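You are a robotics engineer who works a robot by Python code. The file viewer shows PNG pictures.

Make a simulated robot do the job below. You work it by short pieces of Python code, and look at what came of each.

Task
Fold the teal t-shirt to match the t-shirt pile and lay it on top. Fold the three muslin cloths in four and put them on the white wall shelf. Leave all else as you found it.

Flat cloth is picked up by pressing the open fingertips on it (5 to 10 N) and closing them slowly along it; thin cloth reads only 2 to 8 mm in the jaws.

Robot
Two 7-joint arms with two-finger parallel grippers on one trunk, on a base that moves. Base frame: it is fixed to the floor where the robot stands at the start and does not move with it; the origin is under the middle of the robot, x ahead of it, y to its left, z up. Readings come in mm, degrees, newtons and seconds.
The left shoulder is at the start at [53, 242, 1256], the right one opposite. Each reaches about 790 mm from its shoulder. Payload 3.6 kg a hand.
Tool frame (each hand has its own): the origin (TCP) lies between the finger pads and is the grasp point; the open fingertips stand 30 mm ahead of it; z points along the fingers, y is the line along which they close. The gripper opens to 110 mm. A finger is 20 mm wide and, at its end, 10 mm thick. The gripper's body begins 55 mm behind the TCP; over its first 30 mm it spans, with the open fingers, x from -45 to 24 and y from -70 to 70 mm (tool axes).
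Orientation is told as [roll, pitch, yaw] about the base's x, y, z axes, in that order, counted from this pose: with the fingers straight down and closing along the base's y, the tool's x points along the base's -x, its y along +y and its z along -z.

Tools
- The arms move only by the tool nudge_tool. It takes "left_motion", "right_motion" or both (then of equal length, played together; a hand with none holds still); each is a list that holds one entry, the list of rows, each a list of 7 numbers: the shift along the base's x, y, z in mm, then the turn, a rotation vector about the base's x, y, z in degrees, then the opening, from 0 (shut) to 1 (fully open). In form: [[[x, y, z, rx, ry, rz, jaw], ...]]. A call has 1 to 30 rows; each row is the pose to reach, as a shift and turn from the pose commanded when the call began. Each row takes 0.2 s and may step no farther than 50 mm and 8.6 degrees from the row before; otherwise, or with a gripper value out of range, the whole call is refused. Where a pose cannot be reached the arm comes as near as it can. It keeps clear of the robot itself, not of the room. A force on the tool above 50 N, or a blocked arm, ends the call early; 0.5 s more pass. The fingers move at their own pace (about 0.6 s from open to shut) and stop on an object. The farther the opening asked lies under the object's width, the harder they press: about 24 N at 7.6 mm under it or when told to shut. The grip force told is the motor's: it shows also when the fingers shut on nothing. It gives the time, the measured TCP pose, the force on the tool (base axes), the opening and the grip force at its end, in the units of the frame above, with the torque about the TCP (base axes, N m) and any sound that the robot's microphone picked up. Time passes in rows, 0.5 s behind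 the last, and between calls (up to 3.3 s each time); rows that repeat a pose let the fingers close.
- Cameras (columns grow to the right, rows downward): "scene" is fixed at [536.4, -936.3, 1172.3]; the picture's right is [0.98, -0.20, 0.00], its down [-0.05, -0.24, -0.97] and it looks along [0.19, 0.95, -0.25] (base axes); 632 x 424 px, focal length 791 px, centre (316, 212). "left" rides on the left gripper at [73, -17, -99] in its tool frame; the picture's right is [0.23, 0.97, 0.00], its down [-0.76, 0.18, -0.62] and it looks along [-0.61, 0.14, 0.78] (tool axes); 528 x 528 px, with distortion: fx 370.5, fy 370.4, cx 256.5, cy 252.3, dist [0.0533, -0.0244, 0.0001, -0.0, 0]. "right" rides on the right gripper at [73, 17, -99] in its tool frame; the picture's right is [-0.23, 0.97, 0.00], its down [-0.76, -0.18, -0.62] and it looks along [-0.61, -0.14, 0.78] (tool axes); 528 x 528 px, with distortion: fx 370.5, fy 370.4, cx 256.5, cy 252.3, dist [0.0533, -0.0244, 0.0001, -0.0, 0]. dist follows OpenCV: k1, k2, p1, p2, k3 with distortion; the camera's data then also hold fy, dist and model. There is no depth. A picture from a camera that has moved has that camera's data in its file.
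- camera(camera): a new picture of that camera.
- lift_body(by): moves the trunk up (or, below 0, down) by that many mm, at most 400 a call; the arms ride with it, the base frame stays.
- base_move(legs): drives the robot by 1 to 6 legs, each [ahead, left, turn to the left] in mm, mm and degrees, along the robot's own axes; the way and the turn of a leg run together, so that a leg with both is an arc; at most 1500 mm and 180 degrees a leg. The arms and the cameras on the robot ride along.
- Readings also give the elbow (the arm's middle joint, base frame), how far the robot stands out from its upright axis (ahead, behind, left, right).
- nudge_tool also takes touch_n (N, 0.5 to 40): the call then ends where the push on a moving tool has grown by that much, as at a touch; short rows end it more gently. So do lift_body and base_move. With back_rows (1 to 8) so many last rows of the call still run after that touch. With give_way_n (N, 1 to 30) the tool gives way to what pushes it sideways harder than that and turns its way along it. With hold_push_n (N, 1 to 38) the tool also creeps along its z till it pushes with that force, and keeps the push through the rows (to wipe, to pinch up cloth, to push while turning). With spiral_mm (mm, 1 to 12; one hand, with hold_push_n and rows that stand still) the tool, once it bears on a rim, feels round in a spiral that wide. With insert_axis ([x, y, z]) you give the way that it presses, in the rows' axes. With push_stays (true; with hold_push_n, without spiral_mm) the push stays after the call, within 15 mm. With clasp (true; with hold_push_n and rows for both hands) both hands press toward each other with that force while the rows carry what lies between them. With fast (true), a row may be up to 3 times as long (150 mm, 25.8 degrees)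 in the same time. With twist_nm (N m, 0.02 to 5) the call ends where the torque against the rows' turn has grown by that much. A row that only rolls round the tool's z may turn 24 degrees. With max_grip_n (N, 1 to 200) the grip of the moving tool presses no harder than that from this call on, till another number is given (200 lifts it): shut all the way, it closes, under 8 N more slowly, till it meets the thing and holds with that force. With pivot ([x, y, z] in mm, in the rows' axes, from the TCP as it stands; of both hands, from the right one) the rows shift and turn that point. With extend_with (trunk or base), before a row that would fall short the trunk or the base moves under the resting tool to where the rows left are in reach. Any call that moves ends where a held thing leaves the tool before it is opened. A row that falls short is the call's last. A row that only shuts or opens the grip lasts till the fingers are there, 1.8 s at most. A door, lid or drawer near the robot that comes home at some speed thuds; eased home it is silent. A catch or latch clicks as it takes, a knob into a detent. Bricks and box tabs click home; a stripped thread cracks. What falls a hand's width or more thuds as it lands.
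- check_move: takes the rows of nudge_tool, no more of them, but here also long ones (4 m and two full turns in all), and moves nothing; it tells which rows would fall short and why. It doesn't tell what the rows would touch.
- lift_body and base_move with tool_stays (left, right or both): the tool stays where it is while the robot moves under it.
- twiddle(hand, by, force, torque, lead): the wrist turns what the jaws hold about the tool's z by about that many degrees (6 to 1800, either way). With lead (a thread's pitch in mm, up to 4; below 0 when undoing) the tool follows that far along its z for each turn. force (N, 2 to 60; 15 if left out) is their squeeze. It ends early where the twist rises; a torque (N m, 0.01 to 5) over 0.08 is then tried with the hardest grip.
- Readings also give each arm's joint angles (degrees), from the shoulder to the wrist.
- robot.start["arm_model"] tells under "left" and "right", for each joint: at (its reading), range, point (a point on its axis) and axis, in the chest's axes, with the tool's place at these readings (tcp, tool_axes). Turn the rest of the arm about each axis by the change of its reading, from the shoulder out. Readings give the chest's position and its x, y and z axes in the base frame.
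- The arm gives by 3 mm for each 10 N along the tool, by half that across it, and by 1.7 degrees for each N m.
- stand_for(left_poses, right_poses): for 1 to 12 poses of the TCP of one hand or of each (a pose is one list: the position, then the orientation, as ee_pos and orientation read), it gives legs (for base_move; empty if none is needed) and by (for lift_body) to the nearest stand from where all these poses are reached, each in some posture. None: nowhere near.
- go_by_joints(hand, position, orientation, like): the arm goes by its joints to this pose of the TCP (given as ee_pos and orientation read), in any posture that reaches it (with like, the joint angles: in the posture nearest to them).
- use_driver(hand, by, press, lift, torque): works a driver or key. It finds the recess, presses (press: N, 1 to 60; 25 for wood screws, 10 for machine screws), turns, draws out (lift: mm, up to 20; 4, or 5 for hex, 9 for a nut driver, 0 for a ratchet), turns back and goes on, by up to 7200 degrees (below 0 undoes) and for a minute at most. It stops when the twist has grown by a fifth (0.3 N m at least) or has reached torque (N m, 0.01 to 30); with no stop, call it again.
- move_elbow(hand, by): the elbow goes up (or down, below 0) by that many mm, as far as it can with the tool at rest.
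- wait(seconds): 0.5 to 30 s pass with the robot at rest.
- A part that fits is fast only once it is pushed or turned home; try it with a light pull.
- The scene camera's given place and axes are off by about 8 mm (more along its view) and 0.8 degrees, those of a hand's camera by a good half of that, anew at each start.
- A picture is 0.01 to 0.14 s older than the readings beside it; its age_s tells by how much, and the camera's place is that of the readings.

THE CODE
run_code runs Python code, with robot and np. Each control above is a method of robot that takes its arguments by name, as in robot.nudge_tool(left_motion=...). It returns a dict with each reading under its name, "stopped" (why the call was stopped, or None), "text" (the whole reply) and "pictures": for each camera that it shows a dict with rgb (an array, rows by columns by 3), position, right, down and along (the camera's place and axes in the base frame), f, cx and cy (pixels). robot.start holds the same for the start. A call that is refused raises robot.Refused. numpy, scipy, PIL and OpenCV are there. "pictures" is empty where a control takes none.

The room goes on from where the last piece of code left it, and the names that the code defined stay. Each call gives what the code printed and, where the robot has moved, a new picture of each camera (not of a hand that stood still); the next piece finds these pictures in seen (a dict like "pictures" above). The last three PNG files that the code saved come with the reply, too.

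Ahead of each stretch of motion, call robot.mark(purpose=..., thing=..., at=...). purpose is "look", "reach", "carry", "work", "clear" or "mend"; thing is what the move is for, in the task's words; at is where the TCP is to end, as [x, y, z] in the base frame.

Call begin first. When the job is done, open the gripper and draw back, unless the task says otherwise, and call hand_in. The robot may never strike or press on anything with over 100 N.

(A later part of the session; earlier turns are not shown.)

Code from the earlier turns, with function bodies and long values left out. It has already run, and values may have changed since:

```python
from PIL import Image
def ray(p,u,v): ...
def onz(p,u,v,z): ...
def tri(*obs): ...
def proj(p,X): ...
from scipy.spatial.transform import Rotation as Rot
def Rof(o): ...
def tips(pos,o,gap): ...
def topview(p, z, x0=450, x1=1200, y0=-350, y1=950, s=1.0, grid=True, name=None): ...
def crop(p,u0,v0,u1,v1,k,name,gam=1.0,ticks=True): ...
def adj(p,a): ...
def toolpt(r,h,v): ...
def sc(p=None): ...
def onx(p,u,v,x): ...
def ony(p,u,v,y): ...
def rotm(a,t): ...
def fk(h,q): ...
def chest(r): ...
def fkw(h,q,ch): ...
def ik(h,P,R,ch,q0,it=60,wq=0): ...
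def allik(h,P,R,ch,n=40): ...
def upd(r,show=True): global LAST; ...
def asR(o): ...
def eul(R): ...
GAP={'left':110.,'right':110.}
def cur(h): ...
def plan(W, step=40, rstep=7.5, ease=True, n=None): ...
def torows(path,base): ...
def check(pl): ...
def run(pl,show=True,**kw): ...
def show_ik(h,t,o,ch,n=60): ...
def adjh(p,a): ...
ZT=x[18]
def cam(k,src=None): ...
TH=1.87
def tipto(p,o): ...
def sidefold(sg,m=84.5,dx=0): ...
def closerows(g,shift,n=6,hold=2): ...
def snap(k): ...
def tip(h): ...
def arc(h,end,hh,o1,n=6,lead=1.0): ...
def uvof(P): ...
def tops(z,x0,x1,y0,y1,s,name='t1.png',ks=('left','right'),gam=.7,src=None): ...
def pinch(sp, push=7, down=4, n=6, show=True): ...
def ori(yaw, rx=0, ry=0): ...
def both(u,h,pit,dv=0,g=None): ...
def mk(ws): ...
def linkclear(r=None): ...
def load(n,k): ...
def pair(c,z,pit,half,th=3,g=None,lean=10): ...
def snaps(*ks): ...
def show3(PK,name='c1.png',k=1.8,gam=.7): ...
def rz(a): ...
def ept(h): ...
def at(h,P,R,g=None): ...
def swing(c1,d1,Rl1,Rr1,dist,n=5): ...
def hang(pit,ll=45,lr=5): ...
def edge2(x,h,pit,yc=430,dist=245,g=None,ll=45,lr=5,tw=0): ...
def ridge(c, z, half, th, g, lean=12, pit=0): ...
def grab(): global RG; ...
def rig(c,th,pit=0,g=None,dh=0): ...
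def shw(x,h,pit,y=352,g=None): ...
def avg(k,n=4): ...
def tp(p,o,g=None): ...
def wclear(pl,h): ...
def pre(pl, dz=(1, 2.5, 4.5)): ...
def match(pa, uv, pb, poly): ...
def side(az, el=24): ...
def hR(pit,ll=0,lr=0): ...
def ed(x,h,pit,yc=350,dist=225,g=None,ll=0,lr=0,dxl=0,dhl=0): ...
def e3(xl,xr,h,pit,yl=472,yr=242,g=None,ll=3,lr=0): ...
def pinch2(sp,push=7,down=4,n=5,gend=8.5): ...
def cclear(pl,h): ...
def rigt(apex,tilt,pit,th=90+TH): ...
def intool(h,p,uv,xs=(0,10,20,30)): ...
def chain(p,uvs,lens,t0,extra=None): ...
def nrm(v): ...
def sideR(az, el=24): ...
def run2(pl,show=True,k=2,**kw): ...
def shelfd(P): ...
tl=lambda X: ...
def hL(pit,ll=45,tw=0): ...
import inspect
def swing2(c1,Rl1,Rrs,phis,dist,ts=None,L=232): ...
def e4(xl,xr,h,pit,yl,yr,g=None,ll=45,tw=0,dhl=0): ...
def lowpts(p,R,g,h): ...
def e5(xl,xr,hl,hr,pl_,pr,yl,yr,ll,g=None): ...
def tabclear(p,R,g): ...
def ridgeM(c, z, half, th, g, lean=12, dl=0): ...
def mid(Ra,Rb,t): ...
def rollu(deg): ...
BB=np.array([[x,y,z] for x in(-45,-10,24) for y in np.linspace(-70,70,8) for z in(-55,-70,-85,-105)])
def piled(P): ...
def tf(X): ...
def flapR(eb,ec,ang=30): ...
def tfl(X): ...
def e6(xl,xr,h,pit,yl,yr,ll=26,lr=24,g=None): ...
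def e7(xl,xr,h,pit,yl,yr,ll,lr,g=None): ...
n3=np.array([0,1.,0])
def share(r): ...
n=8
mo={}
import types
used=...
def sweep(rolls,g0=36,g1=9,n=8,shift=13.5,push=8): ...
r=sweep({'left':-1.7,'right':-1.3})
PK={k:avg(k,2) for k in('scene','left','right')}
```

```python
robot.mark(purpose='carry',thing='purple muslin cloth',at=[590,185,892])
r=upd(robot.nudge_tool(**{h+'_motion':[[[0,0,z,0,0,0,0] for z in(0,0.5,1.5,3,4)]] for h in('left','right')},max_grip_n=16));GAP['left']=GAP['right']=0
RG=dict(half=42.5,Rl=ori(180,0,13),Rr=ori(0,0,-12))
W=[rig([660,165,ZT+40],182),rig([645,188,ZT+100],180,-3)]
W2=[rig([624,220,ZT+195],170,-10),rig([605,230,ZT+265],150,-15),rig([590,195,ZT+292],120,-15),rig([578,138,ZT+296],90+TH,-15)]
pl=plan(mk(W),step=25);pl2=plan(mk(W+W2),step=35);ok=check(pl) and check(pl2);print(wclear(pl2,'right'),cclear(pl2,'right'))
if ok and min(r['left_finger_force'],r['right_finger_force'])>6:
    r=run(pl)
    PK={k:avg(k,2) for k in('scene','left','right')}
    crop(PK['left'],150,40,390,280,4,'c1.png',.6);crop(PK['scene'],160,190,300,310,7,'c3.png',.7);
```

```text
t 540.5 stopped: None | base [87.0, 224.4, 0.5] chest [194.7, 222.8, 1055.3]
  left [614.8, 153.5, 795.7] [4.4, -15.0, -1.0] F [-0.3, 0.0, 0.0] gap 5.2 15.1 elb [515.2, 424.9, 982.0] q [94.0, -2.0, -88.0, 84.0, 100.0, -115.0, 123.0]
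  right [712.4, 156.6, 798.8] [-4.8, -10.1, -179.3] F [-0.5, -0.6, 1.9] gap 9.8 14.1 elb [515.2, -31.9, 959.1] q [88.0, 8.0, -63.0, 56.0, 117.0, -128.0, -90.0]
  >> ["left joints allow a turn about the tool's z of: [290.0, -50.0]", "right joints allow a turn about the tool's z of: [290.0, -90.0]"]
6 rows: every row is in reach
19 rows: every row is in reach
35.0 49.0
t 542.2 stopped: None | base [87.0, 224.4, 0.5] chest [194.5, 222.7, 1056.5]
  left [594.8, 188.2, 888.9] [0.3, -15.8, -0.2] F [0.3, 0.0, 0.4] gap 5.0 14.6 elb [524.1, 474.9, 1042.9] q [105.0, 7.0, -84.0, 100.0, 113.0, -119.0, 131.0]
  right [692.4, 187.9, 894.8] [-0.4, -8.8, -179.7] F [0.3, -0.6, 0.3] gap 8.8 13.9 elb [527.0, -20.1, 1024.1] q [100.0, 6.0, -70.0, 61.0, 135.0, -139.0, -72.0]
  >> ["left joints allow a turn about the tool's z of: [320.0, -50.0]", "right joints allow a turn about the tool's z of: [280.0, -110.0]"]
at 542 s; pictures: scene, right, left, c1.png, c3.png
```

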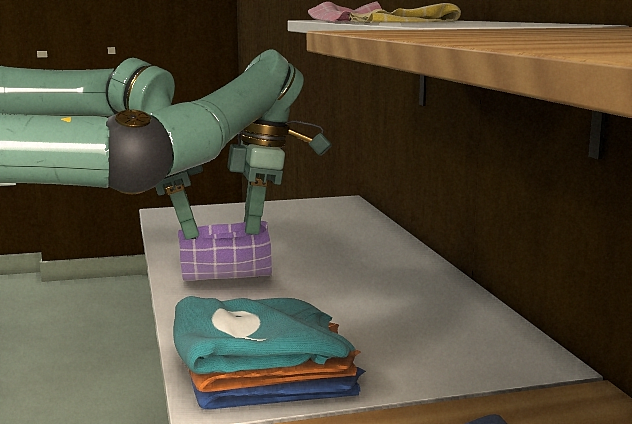

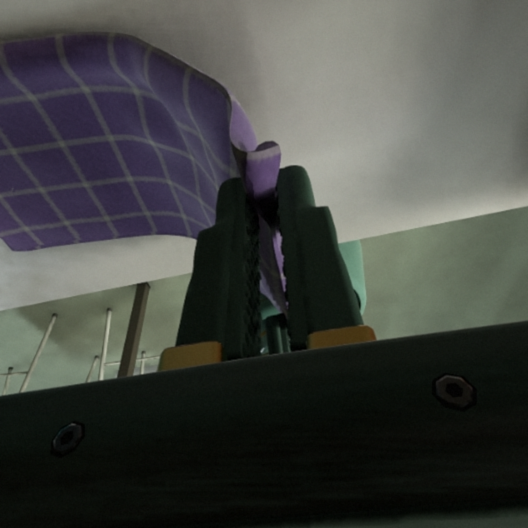

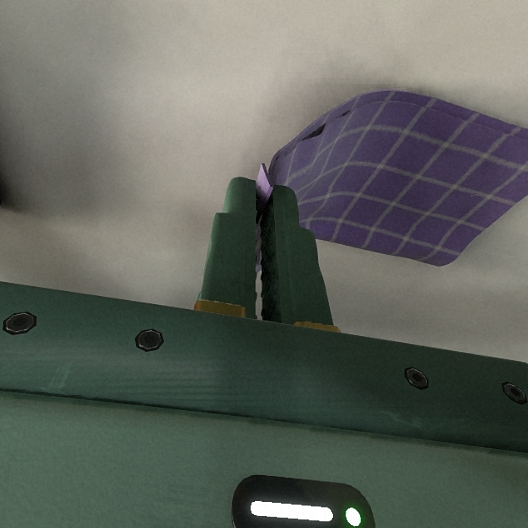

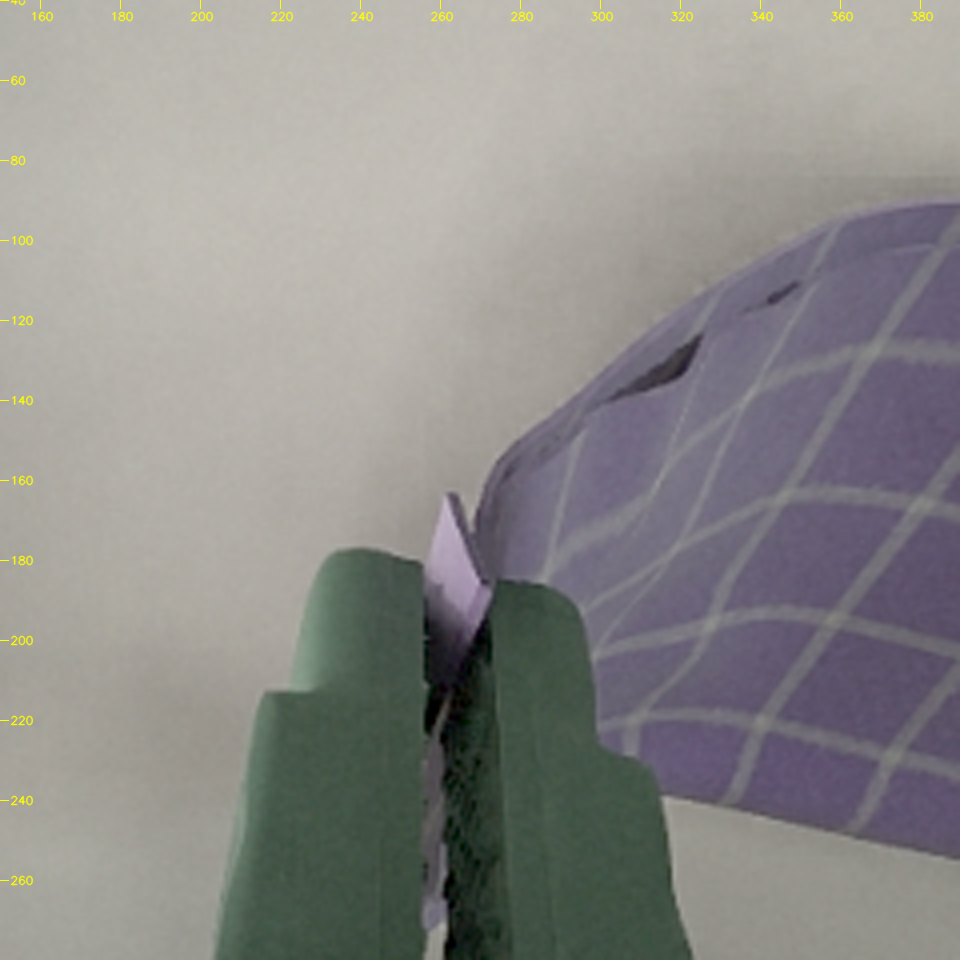

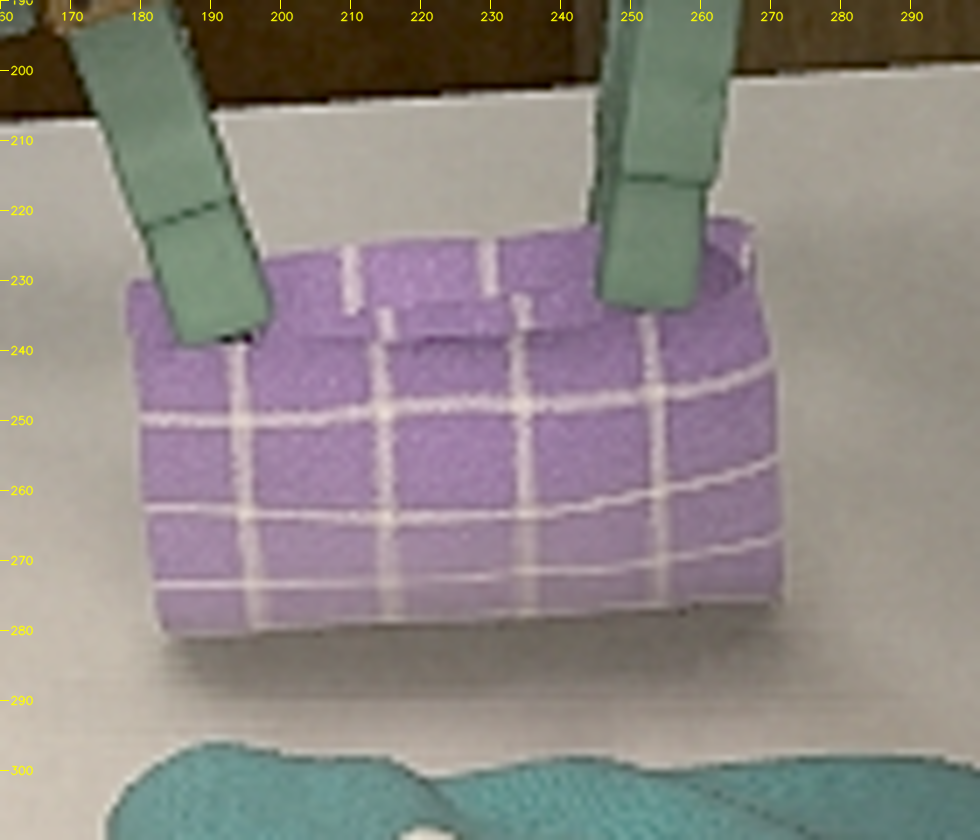

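```python
pl=plan(mk(W2),step=28)
robot.mark(purpose='carry',thing='purple muslin cloth',at=[760,0,1377])
if check(pl):
    r=run(pl);print(linkclear())
    PK={k:avg(k,2) for k in('scene','left','right')}
    crop(PK['scene'],100,60,300,300,4,'c3.png',.7);
    if min(r['left_finger_gap'],r['right_finger_gap'])>1.5:
        r=upd(robot.lift_body(by=290));print(linkclear())
```

```text
16 rows: every row is in reach
t 545.9 stopped: None | base [87.0, 224.5, 0.5] chest [193.7, 222.8, 1056.7]
  left [568.7, 186.8, 1086.0] [15.2, -12.9, -91.2] F [0.5, -0.2, 0.7] gap 4.8 14.2 elb [516.9, 477.1, 1115.8] q [116.0, 6.0, -60.0, 96.0, 139.0, -137.0, 52.0]
  right [572.7, 89.8, 1086.7] [-14.9, -11.7, 94.9] F [-1.2, -0.9, 0.0] gap 4.2 12.9 elb [431.8, -209.0, 1171.9] q [135.0, 43.0, -82.0, 112.0, 146.0, -110.0, 16.0]
  >> ["left joints allow a turn about the tool's z of: [240.0, -180.0]", "right joints allow a turn about the tool's z of: [180.0, -220.0]"]
{'left': 191, 'right': 185}
t 551.3 stopped: None | base [87.0, 224.4, 0.5] chest [106.7, 221.7, 1345.0]
  left [569.5, 186.3, 1375.1] [15.0, -12.8, -91.3] F [0.7, -0.7, 0.4] gap 4.8 14.1 elb [414.0, 480.0, 1460.0] q [113.0, 8.0, -79.0, 77.0, 133.0, -110.0, 18.0]
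  right [572.9, 89.3, 1375.9] [-15.0, -11.7, 94.9] F [-1.5, -0.9, 0.0] gap 4.2 12.6 elb [374.1, -177.0, 1455.1] q [116.0, 36.0, -84.0, 93.0, 140.0, -110.0, 3.0]
{'left': 305, 'right': 306}
at 551 s; pictures: scene, right, left, c3.png
```

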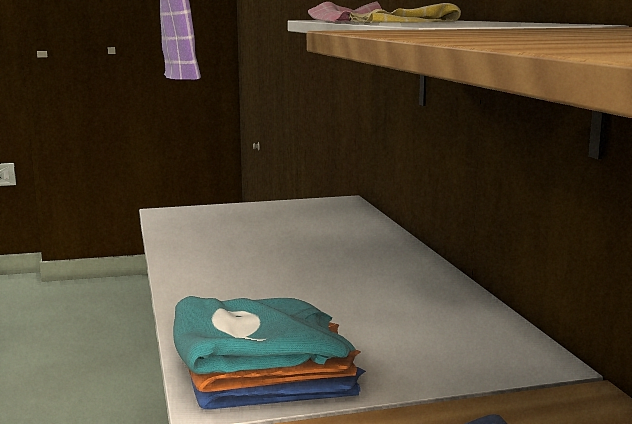

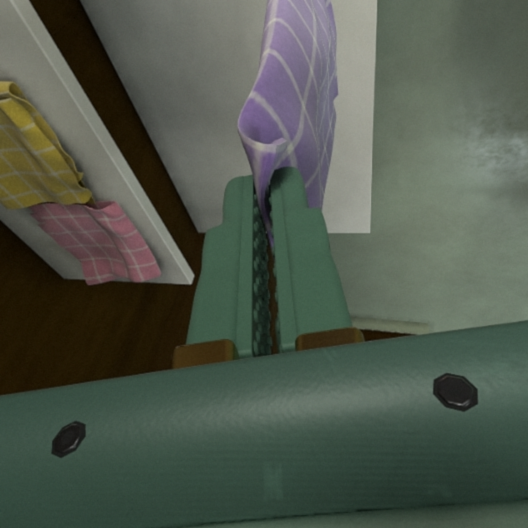

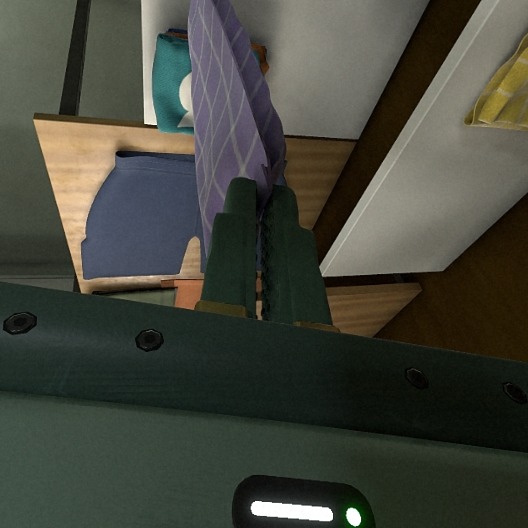

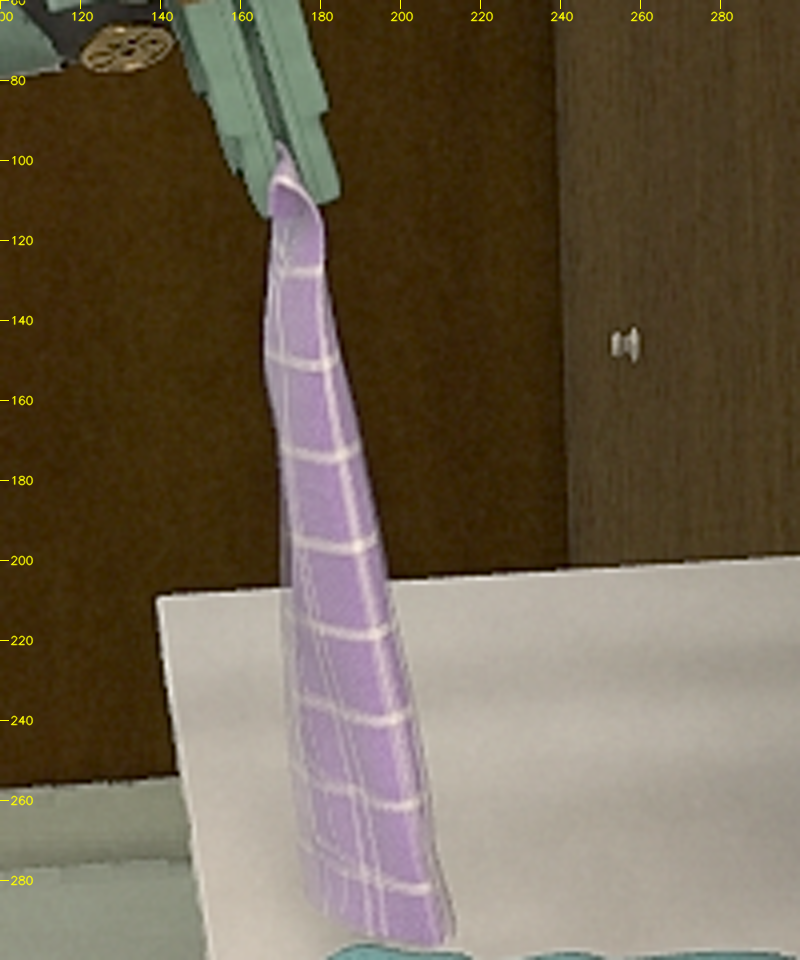

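```python
r=upd(robot.base_move(legs=[[188,-89,0]]));print(tip('left'),tip('right'),linkclear())
yc=32
W=[shw(850,160,-25,yc),shw(925,152,-36,yc),shw(972,150,-45,yc)]
Wb=[shw(978,123,-47,yc),shw(953,108,-50,yc),shw(920,88,-53,yc),shw(893,62,-55,yc),shw(868,22,-55,yc)]
pl=plan(mk(W),step=26)
if not r['stopped'] and check(pl) and check(plan(mk(W+Wb),step=30)):
    robot.mark(purpose='carry',thing='purple muslin cloth',at=W[-1][0][0].round().tolist())
    r=run(pl);print(tip('left'),tip('right'),linkclear())
    PK={k:avg(k,3) for k in('scene','left','right')}
    im=np.hstack([topview(PK[k],1166,800,1060,-80,180,2.4) for k in('left','right')]);im=((im/255.)**.7*255).astype(np.uint8);Image.fromarray(im).save('t1.png')
    crop(PK['scene'],360,0,530,40,8,'c3.png',.7);
```

```text
t 554.8 stopped: None | base [279.3, 138.2, 0.4] chest [297.4, 134.2, 1345.1]
  left [760.2, 99.2, 1376.2] [15.1, -12.8, -91.3] F [0.5, -0.8, 0.5] gap 4.8 14.3 elb [605.0, 393.0, 1460.1] q [113.0, 8.0, -79.0, 77.0, 133.0, -110.0, 18.0]
  right [763.6, 1.7, 1376.6] [-15.0, -11.7, 94.9] F [-1.2, -1.0, -0.1] gap 4.2 13.1 elb [565.0, -264.0, 1456.0] q [116.0, 36.0, -84.0, 93.0, 140.0, -110.0, 3.0]
[ 767.86753977   92.60737676 1347.95559962] [ 770.83425658    8.21807414 1348.22430193] {'left': 217, 'right': 218}
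10 rows: every row is in reach
15 rows: every row is in reach
t 557.8 stopped: None | base [279.1, 138.2, 0.4] chest [296.2, 134.4, 1345.0]
  left [948.1, 81.1, 1334.8] [45.8, -9.1, -97.5] F [-0.1, 0.3, 0.5] gap 4.8 14.2 elb [617.0, 320.0, 1399.0] q [102.0, -6.0, -79.0, 45.0, 84.0, -77.0, -18.0]
  right [951.6, -17.4, 1334.1] [-45.8, -8.3, 100.5] F [-1.7, -1.4, -0.4] gap 4.0 12.8 elb [603.9, -230.0, 1374.9] q [97.0, 29.0, -74.0, 72.0, 90.0, -79.0, -30.0]
  >> ["left joints allow a turn about the tool's z of: [150.0, -190.0]", "right joints allow a turn about the tool's z of: [200.0, -140.0]"]
[ 968.99155665   75.01316236 1314.14828656] [ 972.19697012  -10.51195623 1313.40411454] {'left': 156, 'right': 155}
at 558 s; pictures: scene, right, left, t1.png, c3.png
```

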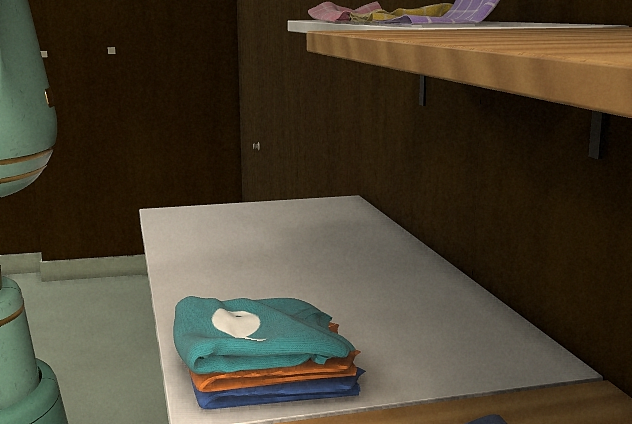

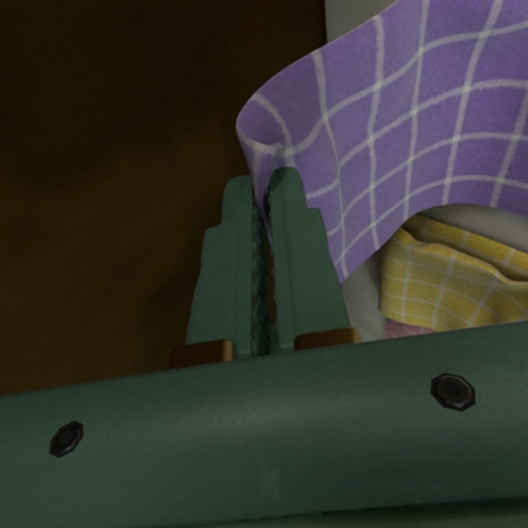

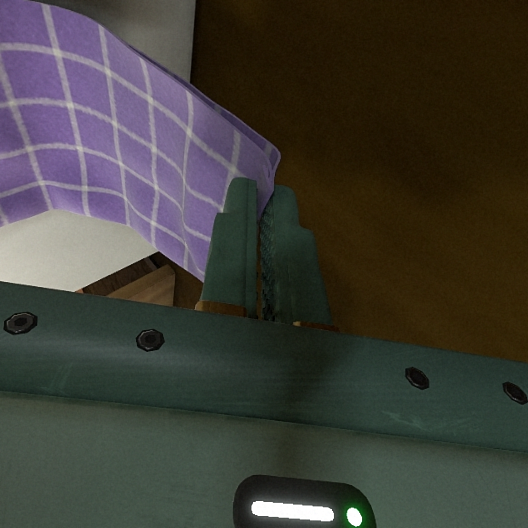

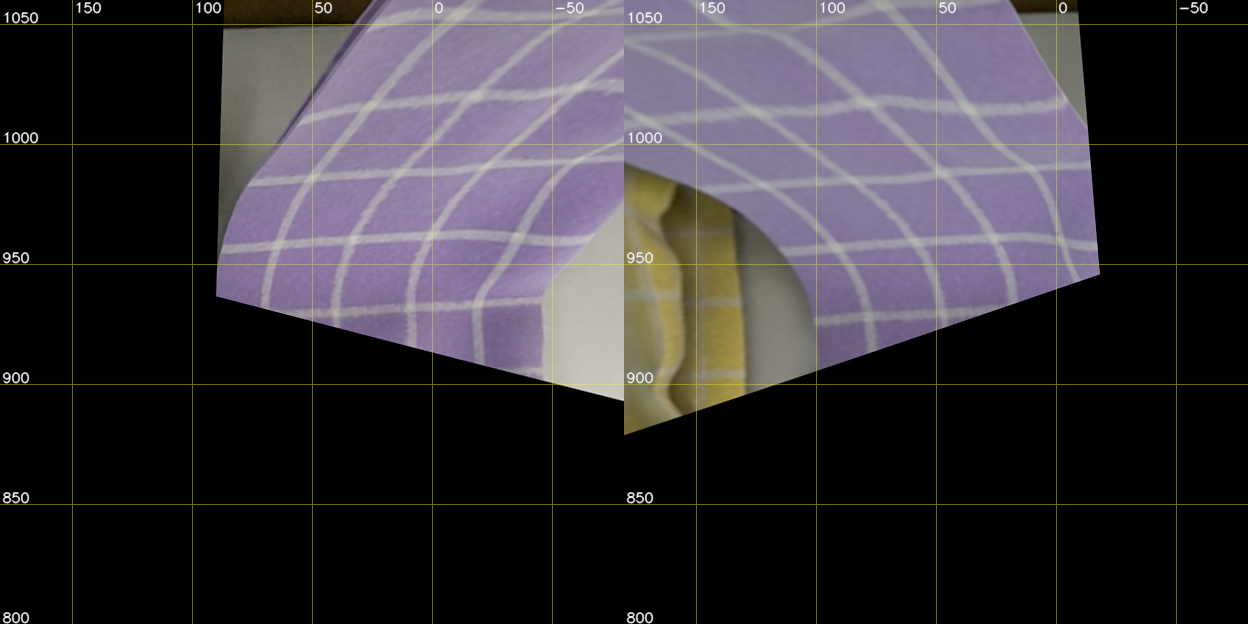

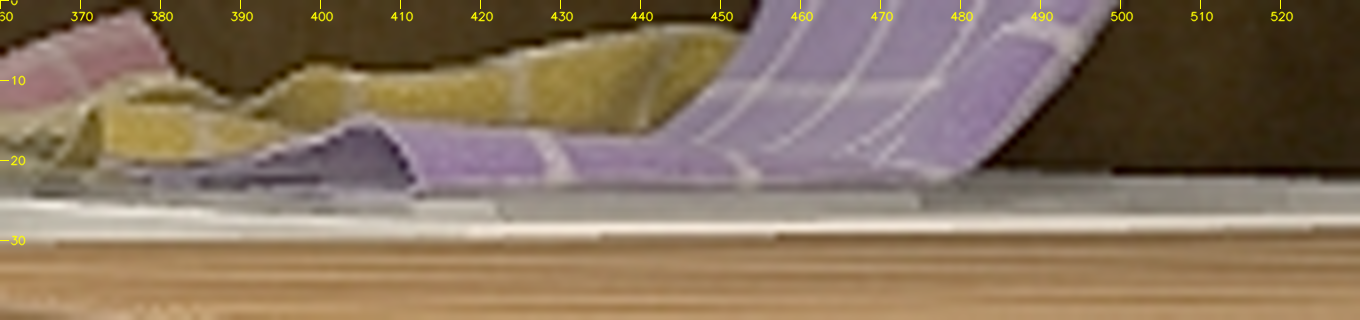

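```python
print(ony(PK['scene'],411.5,22,-42).round(),ony(PK['scene'],376,21,95).round())
yc=32
Wb=[shw(980,125,-48,yc),shw(958,109,-51,yc),shw(927,88,-53,yc),shw(900,63,-55,yc),shw(885,40,-55,yc),shw(876,21,-55,yc)]
pl=plan(mk(Wb),step=16)
print([np.round(np.min([lowpts(p,R,14,h) for p,R,g in pl[h]],0)-1164,1) for h in pl],[min(shelfd(p+BB@R.T).min().round() for p,R,g in pl[h]) for h in pl])
if check(pl):
    robot.mark(purpose='work',thing='purple muslin cloth',at=Wb[-1][0][0].round().tolist())
    r=run(pl);print(tip('left'),tip('right'),linkclear())
    PK={k:avg(k,3) for k in('scene','left','right')}
    im=np.hstack([topview(PK[k],1168,800,1060,-80,180,2.4) for k in('left','right')]);im=((im/255.)**.7*255).astype(np.uint8);Image.fromarray(im).save('t1.png')
    crop(PK['scene'],360,0,530,40,8,'c3.png',.7);
```

```text
[ 850.  -42. 1167.] [ 849.   95. 1166.]
[array([8.1, 5.8]), array([8.5, 5.9])] [np.float64(30.0), np.float64(31.0)]
13 rows: every row is in reach
t 561.1 stopped: None | base [279.1, 138.2, 0.4] chest [296.6, 134.5, 1344.2]
  left [851.3, 78.0, 1201.6] [55.4, -7.3, -98.9] F [0.1, 0.3, 0.7] gap 4.5 13.6 elb [626.0, 395.0, 1332.1] q [91.0, 8.0, -94.0, 90.0, 57.0, -82.0, 23.0]
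  right [854.1, -19.3, 1202.3] [-55.1, -7.0, 101.6] F [-1.4, -1.9, -0.2] gap 4.0 12.7 elb [550.9, -308.9, 1293.1] q [79.0, 46.0, -79.0, 111.0, 56.0, -70.0, -3.0]
  >> ["left joints allow a turn about the tool's z of: [230.0, -200.0]", "right joints allow a turn about the tool's z of: [230.0, -210.0]"]
[ 875.36188706   72.04104423 1184.70276835] [ 877.7813973   -12.30348044 1185.26356445] {'left': 15, 'right': 17}
at 561 s; pictures: scene, right, left, t1.png, c3.png
```

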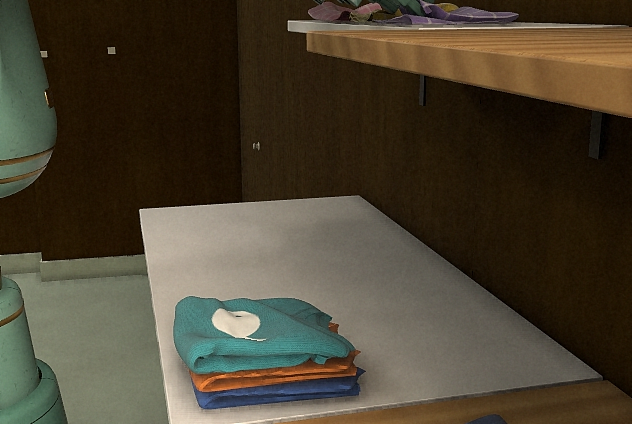

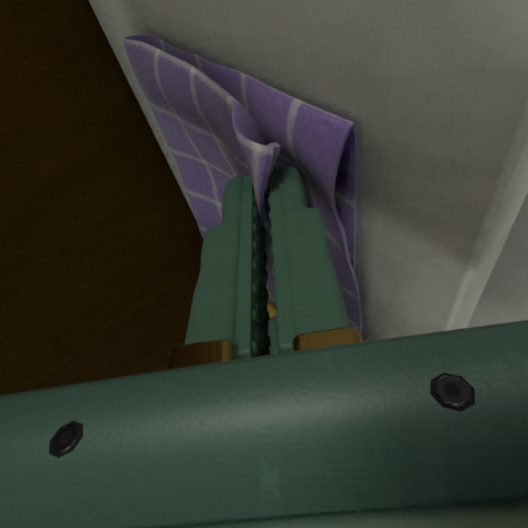

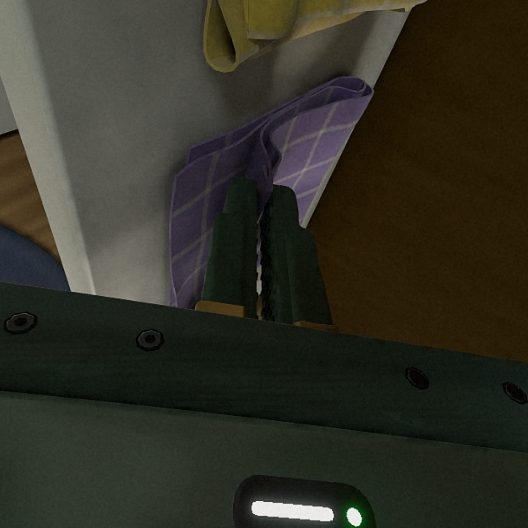

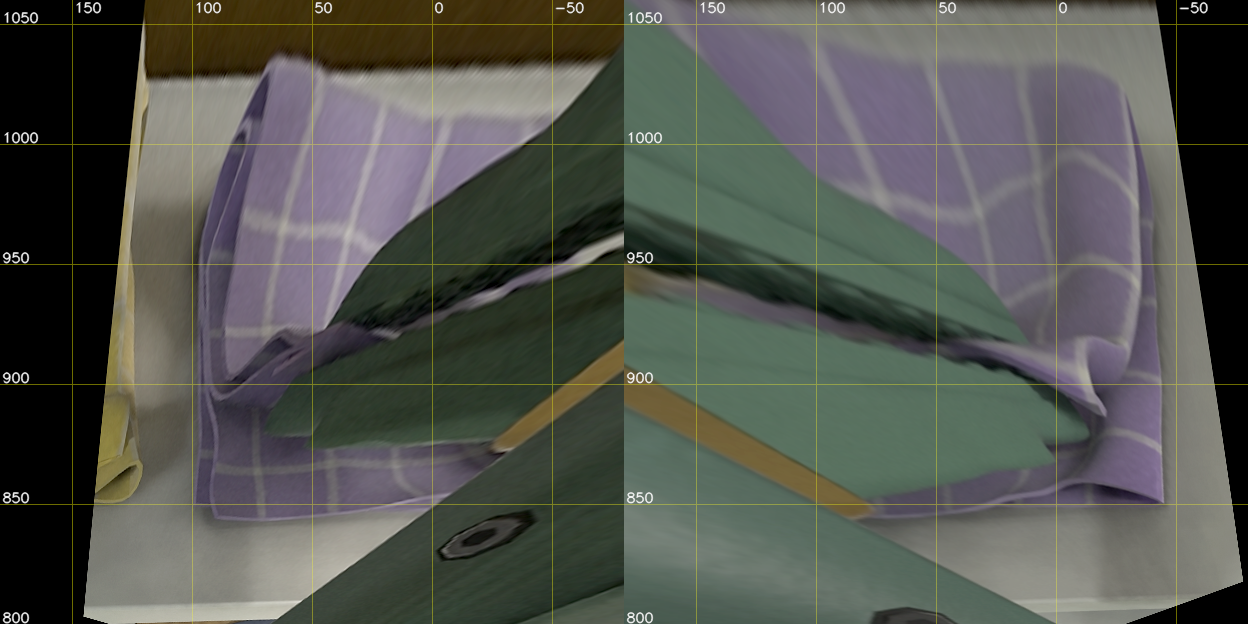

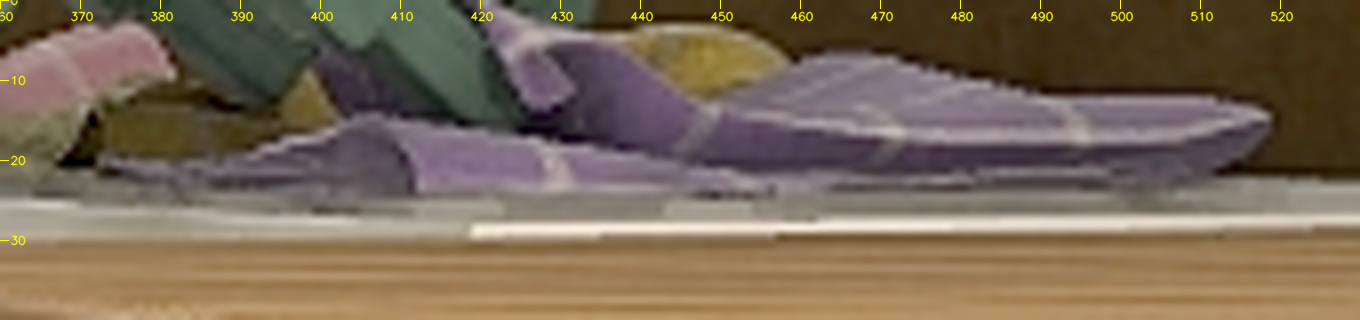

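```python
W={}
for h in('left','right'):
    p,R,_=cur(h);z=R[:,2]
    W[h]=[(p+[-2,0,4],R,15),(p-18*z+[-4,0,4],R,17),(p-42*z+[-4,0,6],R,19)]
end=rig([800,32,1164+140],90+TH,-22,45,dh=30)
W['left'].append(end[0]);W['right'].append(end[1])
pl=plan({h:w[1:] for h,w in W.items()},step=24,ease=False);pl={h:[W[h][0]]+v for h,v in pl.items()}
pl={h:[(p,R,max(g,15)) for p,R,g in v] for h,v in pl.items()}
if check(pl):
    robot.mark(purpose='clear',thing='purple muslin cloth',at=end[0][0].round().tolist())
    r=run(pl);print(linkclear())
    PK={k:avg(k,4) for k in('scene','left','right')}
    im=np.hstack([topview(PK[k],1170,780,1060,-90,300,2.2) for k in('left','right')]);im=((im/255.)**.7*255).astype(np.uint8);Image.fromarray(im).save('t1.png')
    crop(PK['scene'],300,0,530,40,6,'c3.png',.7);
```

```text
8 rows: every row is in reach
t 563.1 stopped: None | base [279.1, 138.3, 0.4] chest [296.5, 134.7, 1344.2]
  left [786.0, 111.2, 1331.6] [22.5, -12.3, -92.9] F [0.5, -0.3, 0.2] gap 44.5 0.1 elb [614.1, 412.0, 1428.0] q [107.0, 12.0, -80.0, 84.0, 118.0, -103.0, 15.0]
  right [791.3, -47.0, 1332.2] [-22.5, -11.2, 96.5] F [-1.4, -1.6, 0.1] gap 45.0 0.0 elb [554.1, -302.8, 1404.0] q [106.0, 44.0, -78.0, 99.0, 125.0, -104.0, -5.0]
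  >> ["left joints allow a turn about the tool's z of: [200.0, -200.0]", "right joints allow a turn about the tool's z of: [210.0, -200.0]"]
{'left': 167, 'right': 168}
at 563 s; pictures: scene, right, left, t1.png, c3.png
```

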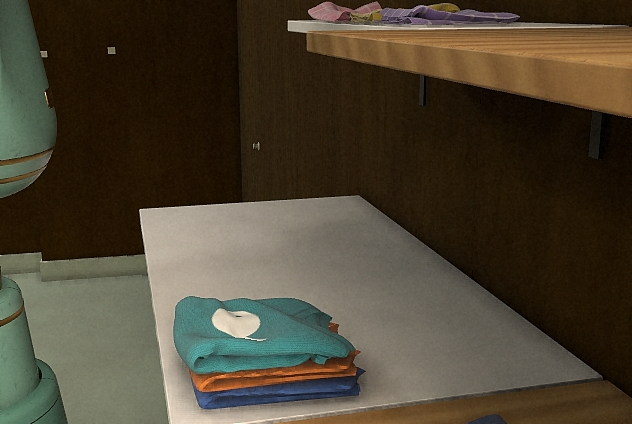

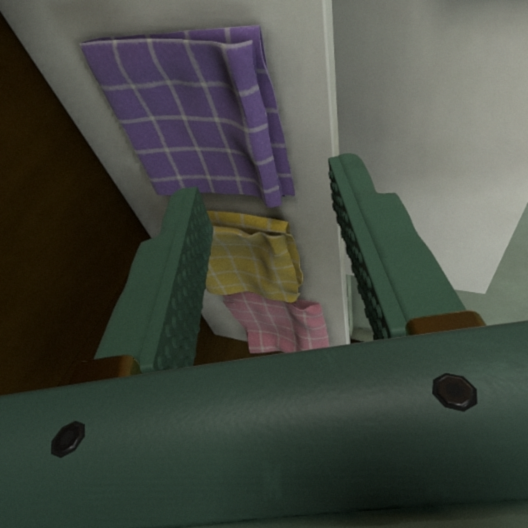

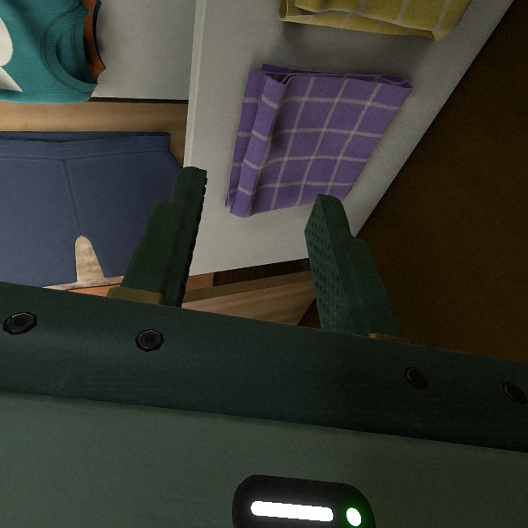

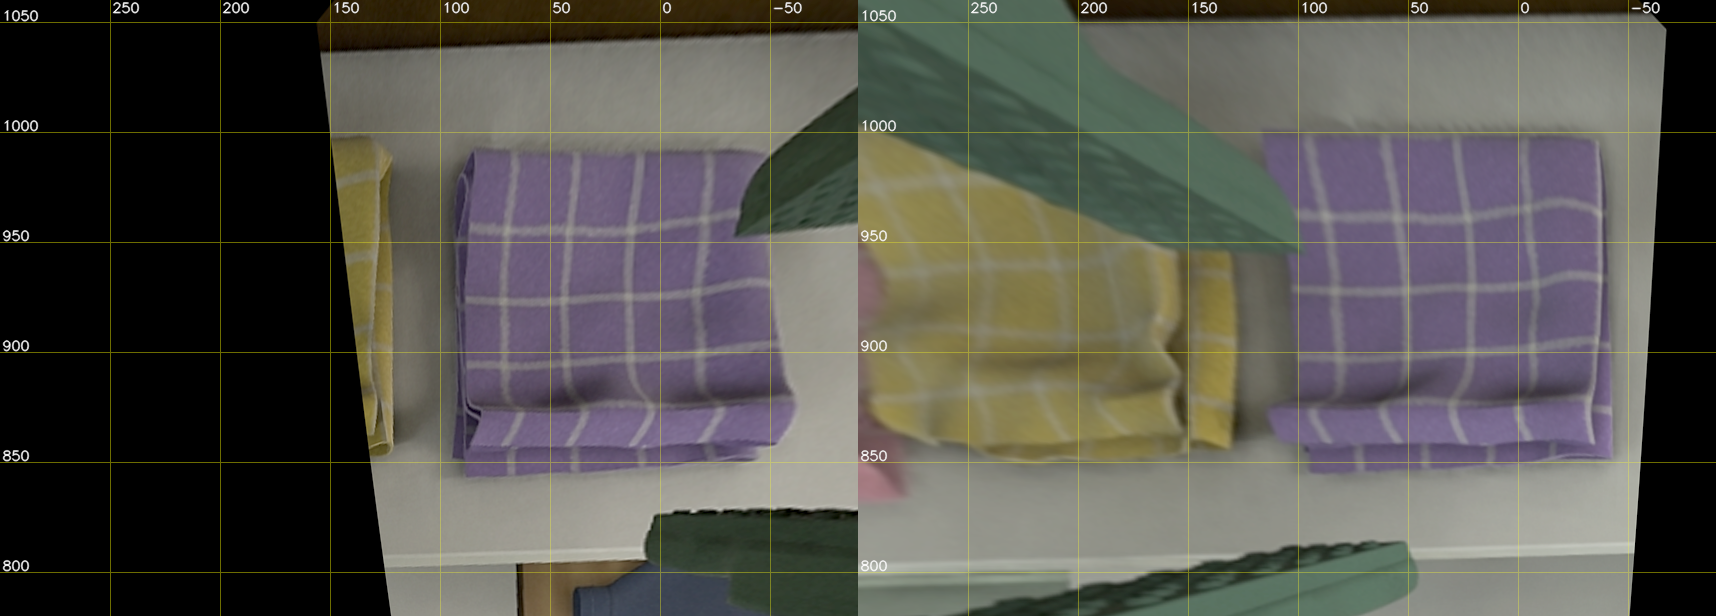

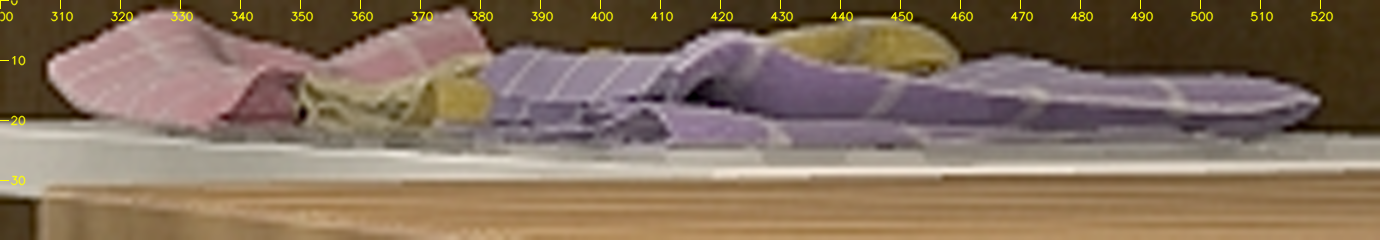

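```python
W={'left':[tp([735,360,1335],ori(-90,-8,-30),80)],'right':[tp([705,-75,1325],ori(90,6,-20),80)]}
pl=plan(W,step=36)
if check(pl):
    robot.mark(purpose='clear',thing='muslin cloths',at=W['left'][-1][0].round().tolist())
    r=run(pl);print(linkclear())
    PK={k:avg(k,5) for k in('scene','left','right')}
    im=topview(PK['left'],1170,780,1060,100,470,3);im=((im/255.)**.7*255).astype(np.uint8);Image.fromarray(im).save('t1.png')
    print(proj(PK['left'],[[900,350,1170]]).round());crop(PK['left'],250,0,528,300,3.6,'c1.png',.65)
```

```text
9 rows: every row is in reach
t 565.4 stopped: None | base [279.1, 138.2, 0.4] chest [296.5, 134.6, 1344.2]
  left [720.0, 364.3, 1360.3] [30.5, -6.9, -93.8] F [0.3, -0.1, 0.6] gap 80.5 0.1 elb [493.9, 624.0, 1411.1] q [111.0, 57.0, -76.0, 118.0, 125.0, -109.0, 6.0]
  right [694.8, -78.4, 1352.4] [-20.2, -5.7, 92.1] F [-1.3, -1.4, 0.2] gap 81.0 0.0 elb [503.8, -341.9, 1434.1] q [118.0, 54.0, -83.0, 117.0, 138.0, -114.0, 12.0]
  >> ["left joints allow a turn about the tool's z of: [210.0, -180.0]", "right joints allow a turn about the tool's z of: [190.0, -220.0]"]
{'left': 211, 'right': 206}
[[328.  59.]]
at 565 s; pictures: scene, right, left, t1.png, c1.png
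```

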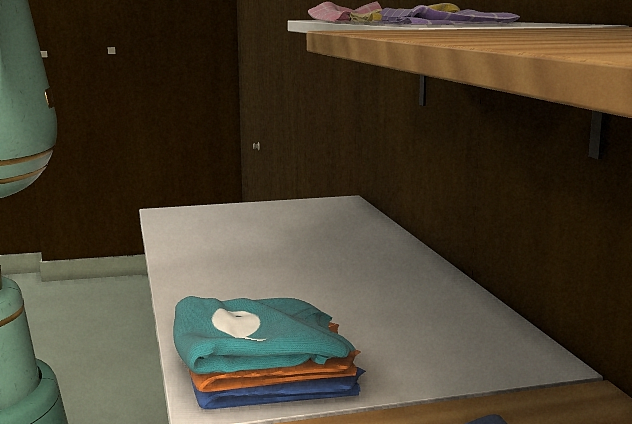

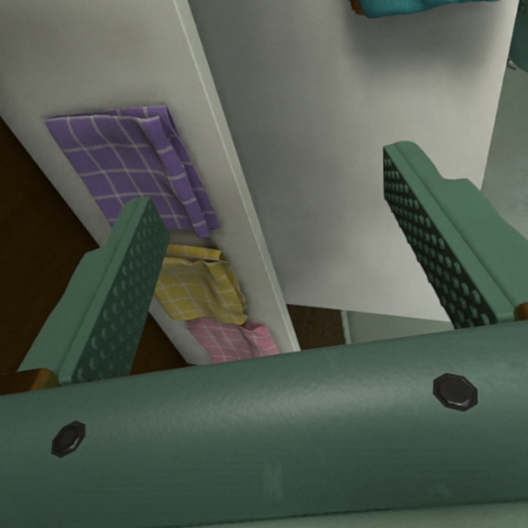

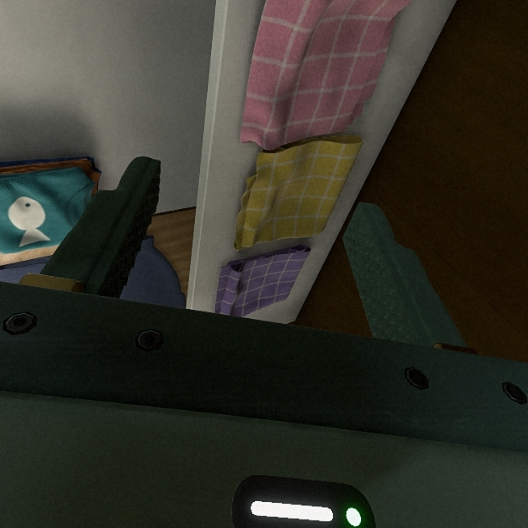

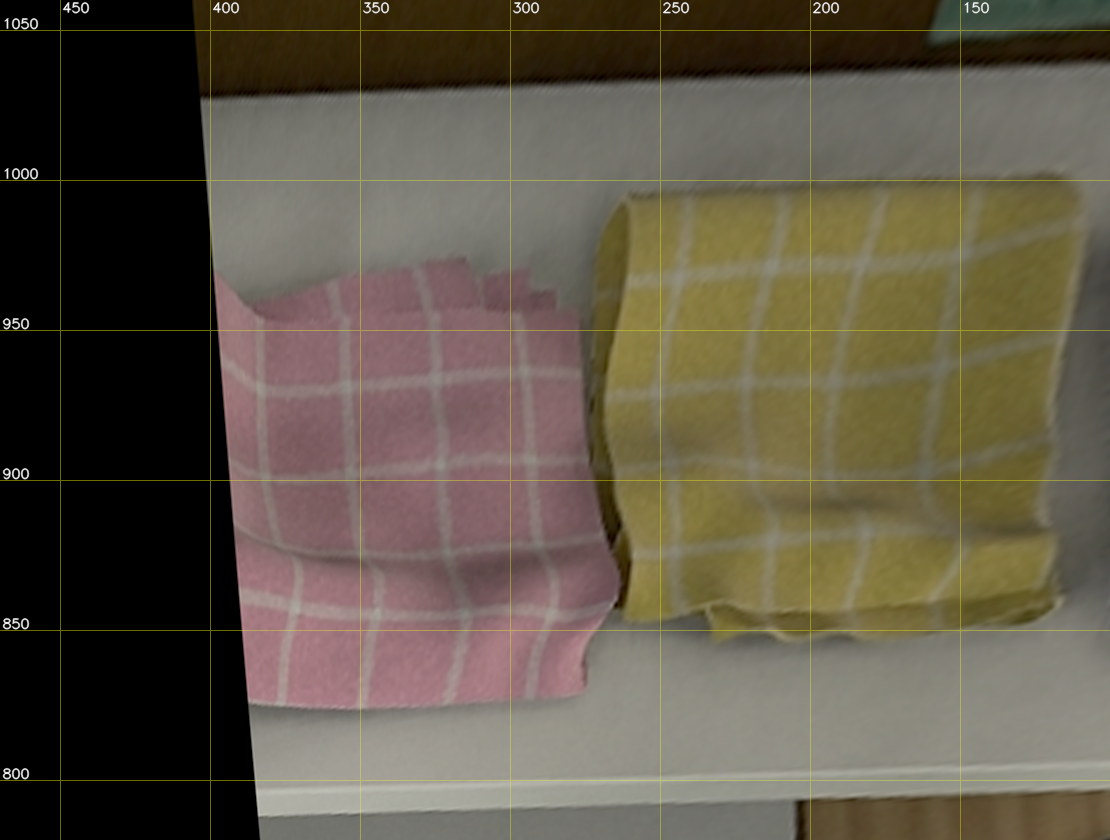

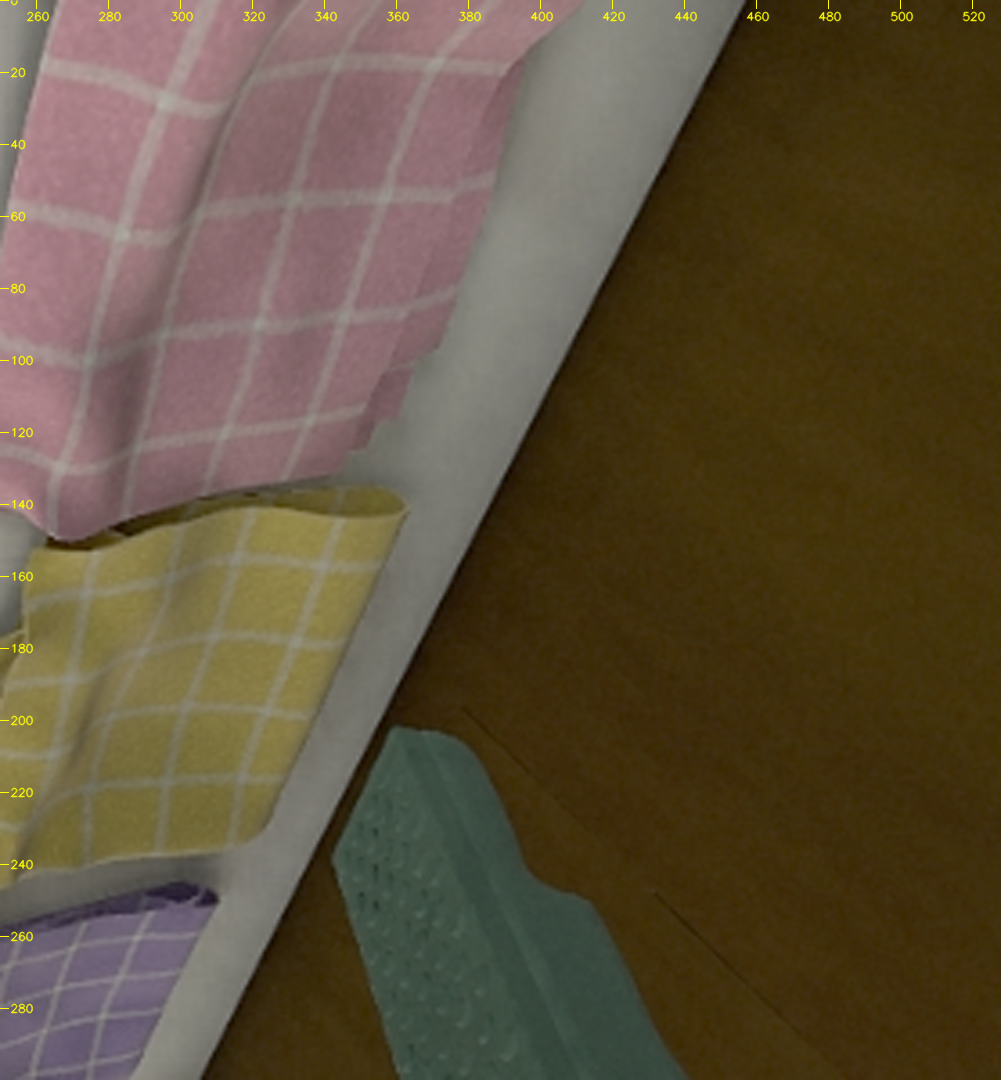

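```python
L8=avg('left',10);crop(L8,325,55,405,150,11,'c1.png',.55)
for nm,uv,z in(('top',(343.5,131),1169),('2nd',(351.5,124.5),1168),('4th',(360,116),1165.5),('3rd',(372,96.5),1167)): print(nm,onz(L8,*uv,z).round(1))
```

```text
top [ 956.7  277.3 1169. ]
2nd [ 965.5  283.7 1168. ]
4th [ 975.6  291.5 1165.5]
3rd [ 978.4  313.7 1167. ]
at 565 s; pictures: c1.png
```

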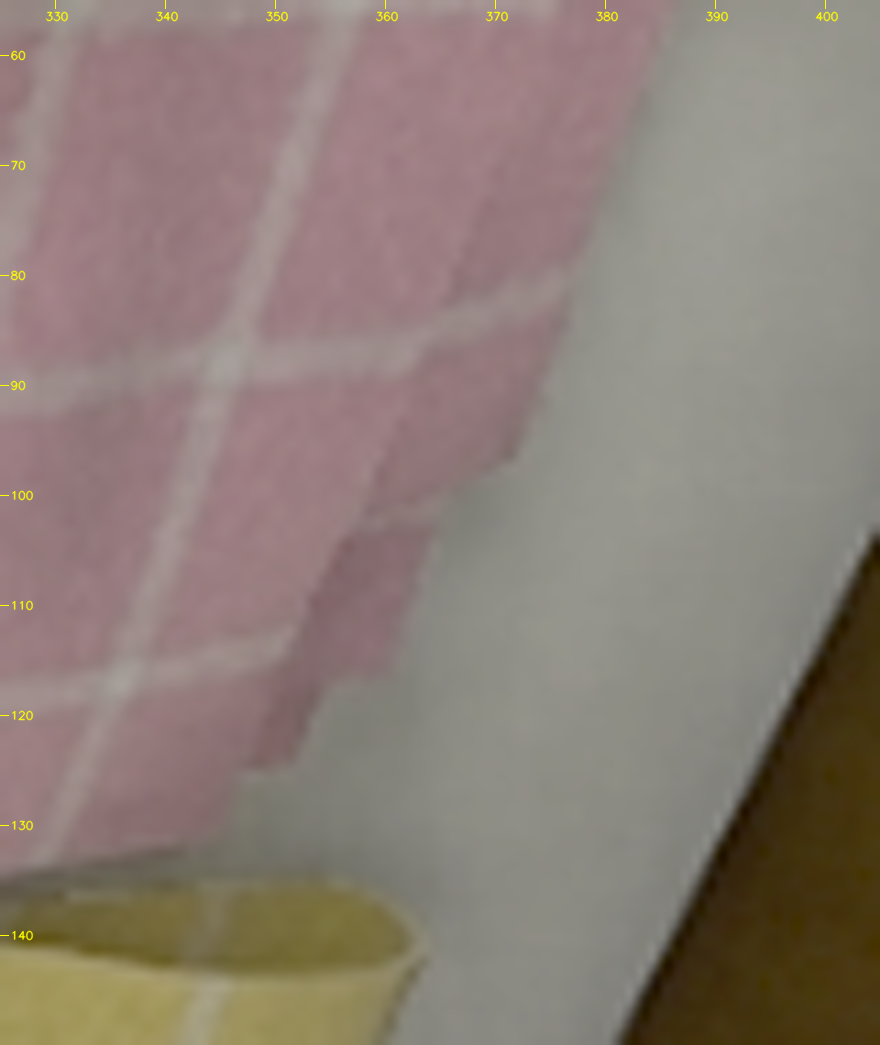

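```python
ZS=1164
def twof(Pp,Pd,z,lean=28,roll=0):
    # Pp: where the pinning finger's low edge stands, Pd: the dragging finger's; z: their height
    a=np.r_[np.array(Pd,float)-Pp,0];L=np.linalg.norm(a);a/=L;u=np.array([a[1],-a[0],0]);yw=np.degrees(np.arctan2(u[1],u[0]))
    R=Rot.from_rotvec(u*np.radians(roll)).as_matrix()@rz(yw)@ori(0,0,-lean);c=np.r_[(np.array(Pp)+Pd)/2,z]
    return (c-R@[9,0,30],R,L-7)
Pp,Pd=np.array([967.,326]),np.array([936.,372])
hv=twof(Pp,Pd,ZS+26)
W={'left':[tp([860,358,1290],mid(cur('left')[1],hv[1],.6),65),(hv[0]+[-12,-6,28],hv[1],52),hv]}
pl=plan(W,step=36);print(wclear(pl,'left'),cclear(pl,'left'),np.round(np.min([lowpts(p,R,g,'left') for p,R,g in pl['left']],0)-ZS))
fin=twof(Pp,Pd+[5,16],ZS+1)
if check(pl) and check(plan({'left':W['left']+[twof(Pp,Pd,ZS+1),fin]},step=36)):
    robot.mark(purpose='reach',thing='pink muslin cloth',at=twof(Pp,Pd,ZS+1)[0].round().tolist())
    r=run(pl);print(linkclear())
    PK={k:avg(k,5) for k in('scene','left')}
    im=topview(PK['left'],1167,860,1020,255,445,5);im=((im/255.)**.6*255).astype(np.uint8);Image.fromarray(im).save('t1.png')
    crop(PK['left'],100,40,420,320,3.3,'c1.png',.6)
```

```text
163.0 79.0 [94. 26.]
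19 rows: every row is in reach
21 rows: every row is in reach
t 569.8 stopped: None | base [279.1, 138.2, 0.4] chest [296.4, 134.5, 1344.2]
  left [946.8, 345.1, 1221.0] [0.3, -28.0, 33.7] F [0.0, 0.4, 0.2] gap 50.2 0.1 elb [619.1, 434.9, 1380.1] q [100.0, 16.0, -97.0, 51.0, 102.0, -97.0, 100.0]
  right [694.9, -78.4, 1352.4] [-20.2, -5.7, 92.2] F [-1.1, -1.6, -0.2] gap 81.0 0.1 elb [503.8, -341.9, 1434.1] q [118.0, 54.0, -83.0, 117.0, 138.0, -114.0, 12.0]
  >> ["left joints allow a turn about the tool's z of: [270.0, -70.0]"]
{'left': 53, 'right': 206}
at 570 s; pictures: scene, left, t1.png, c1.png
```

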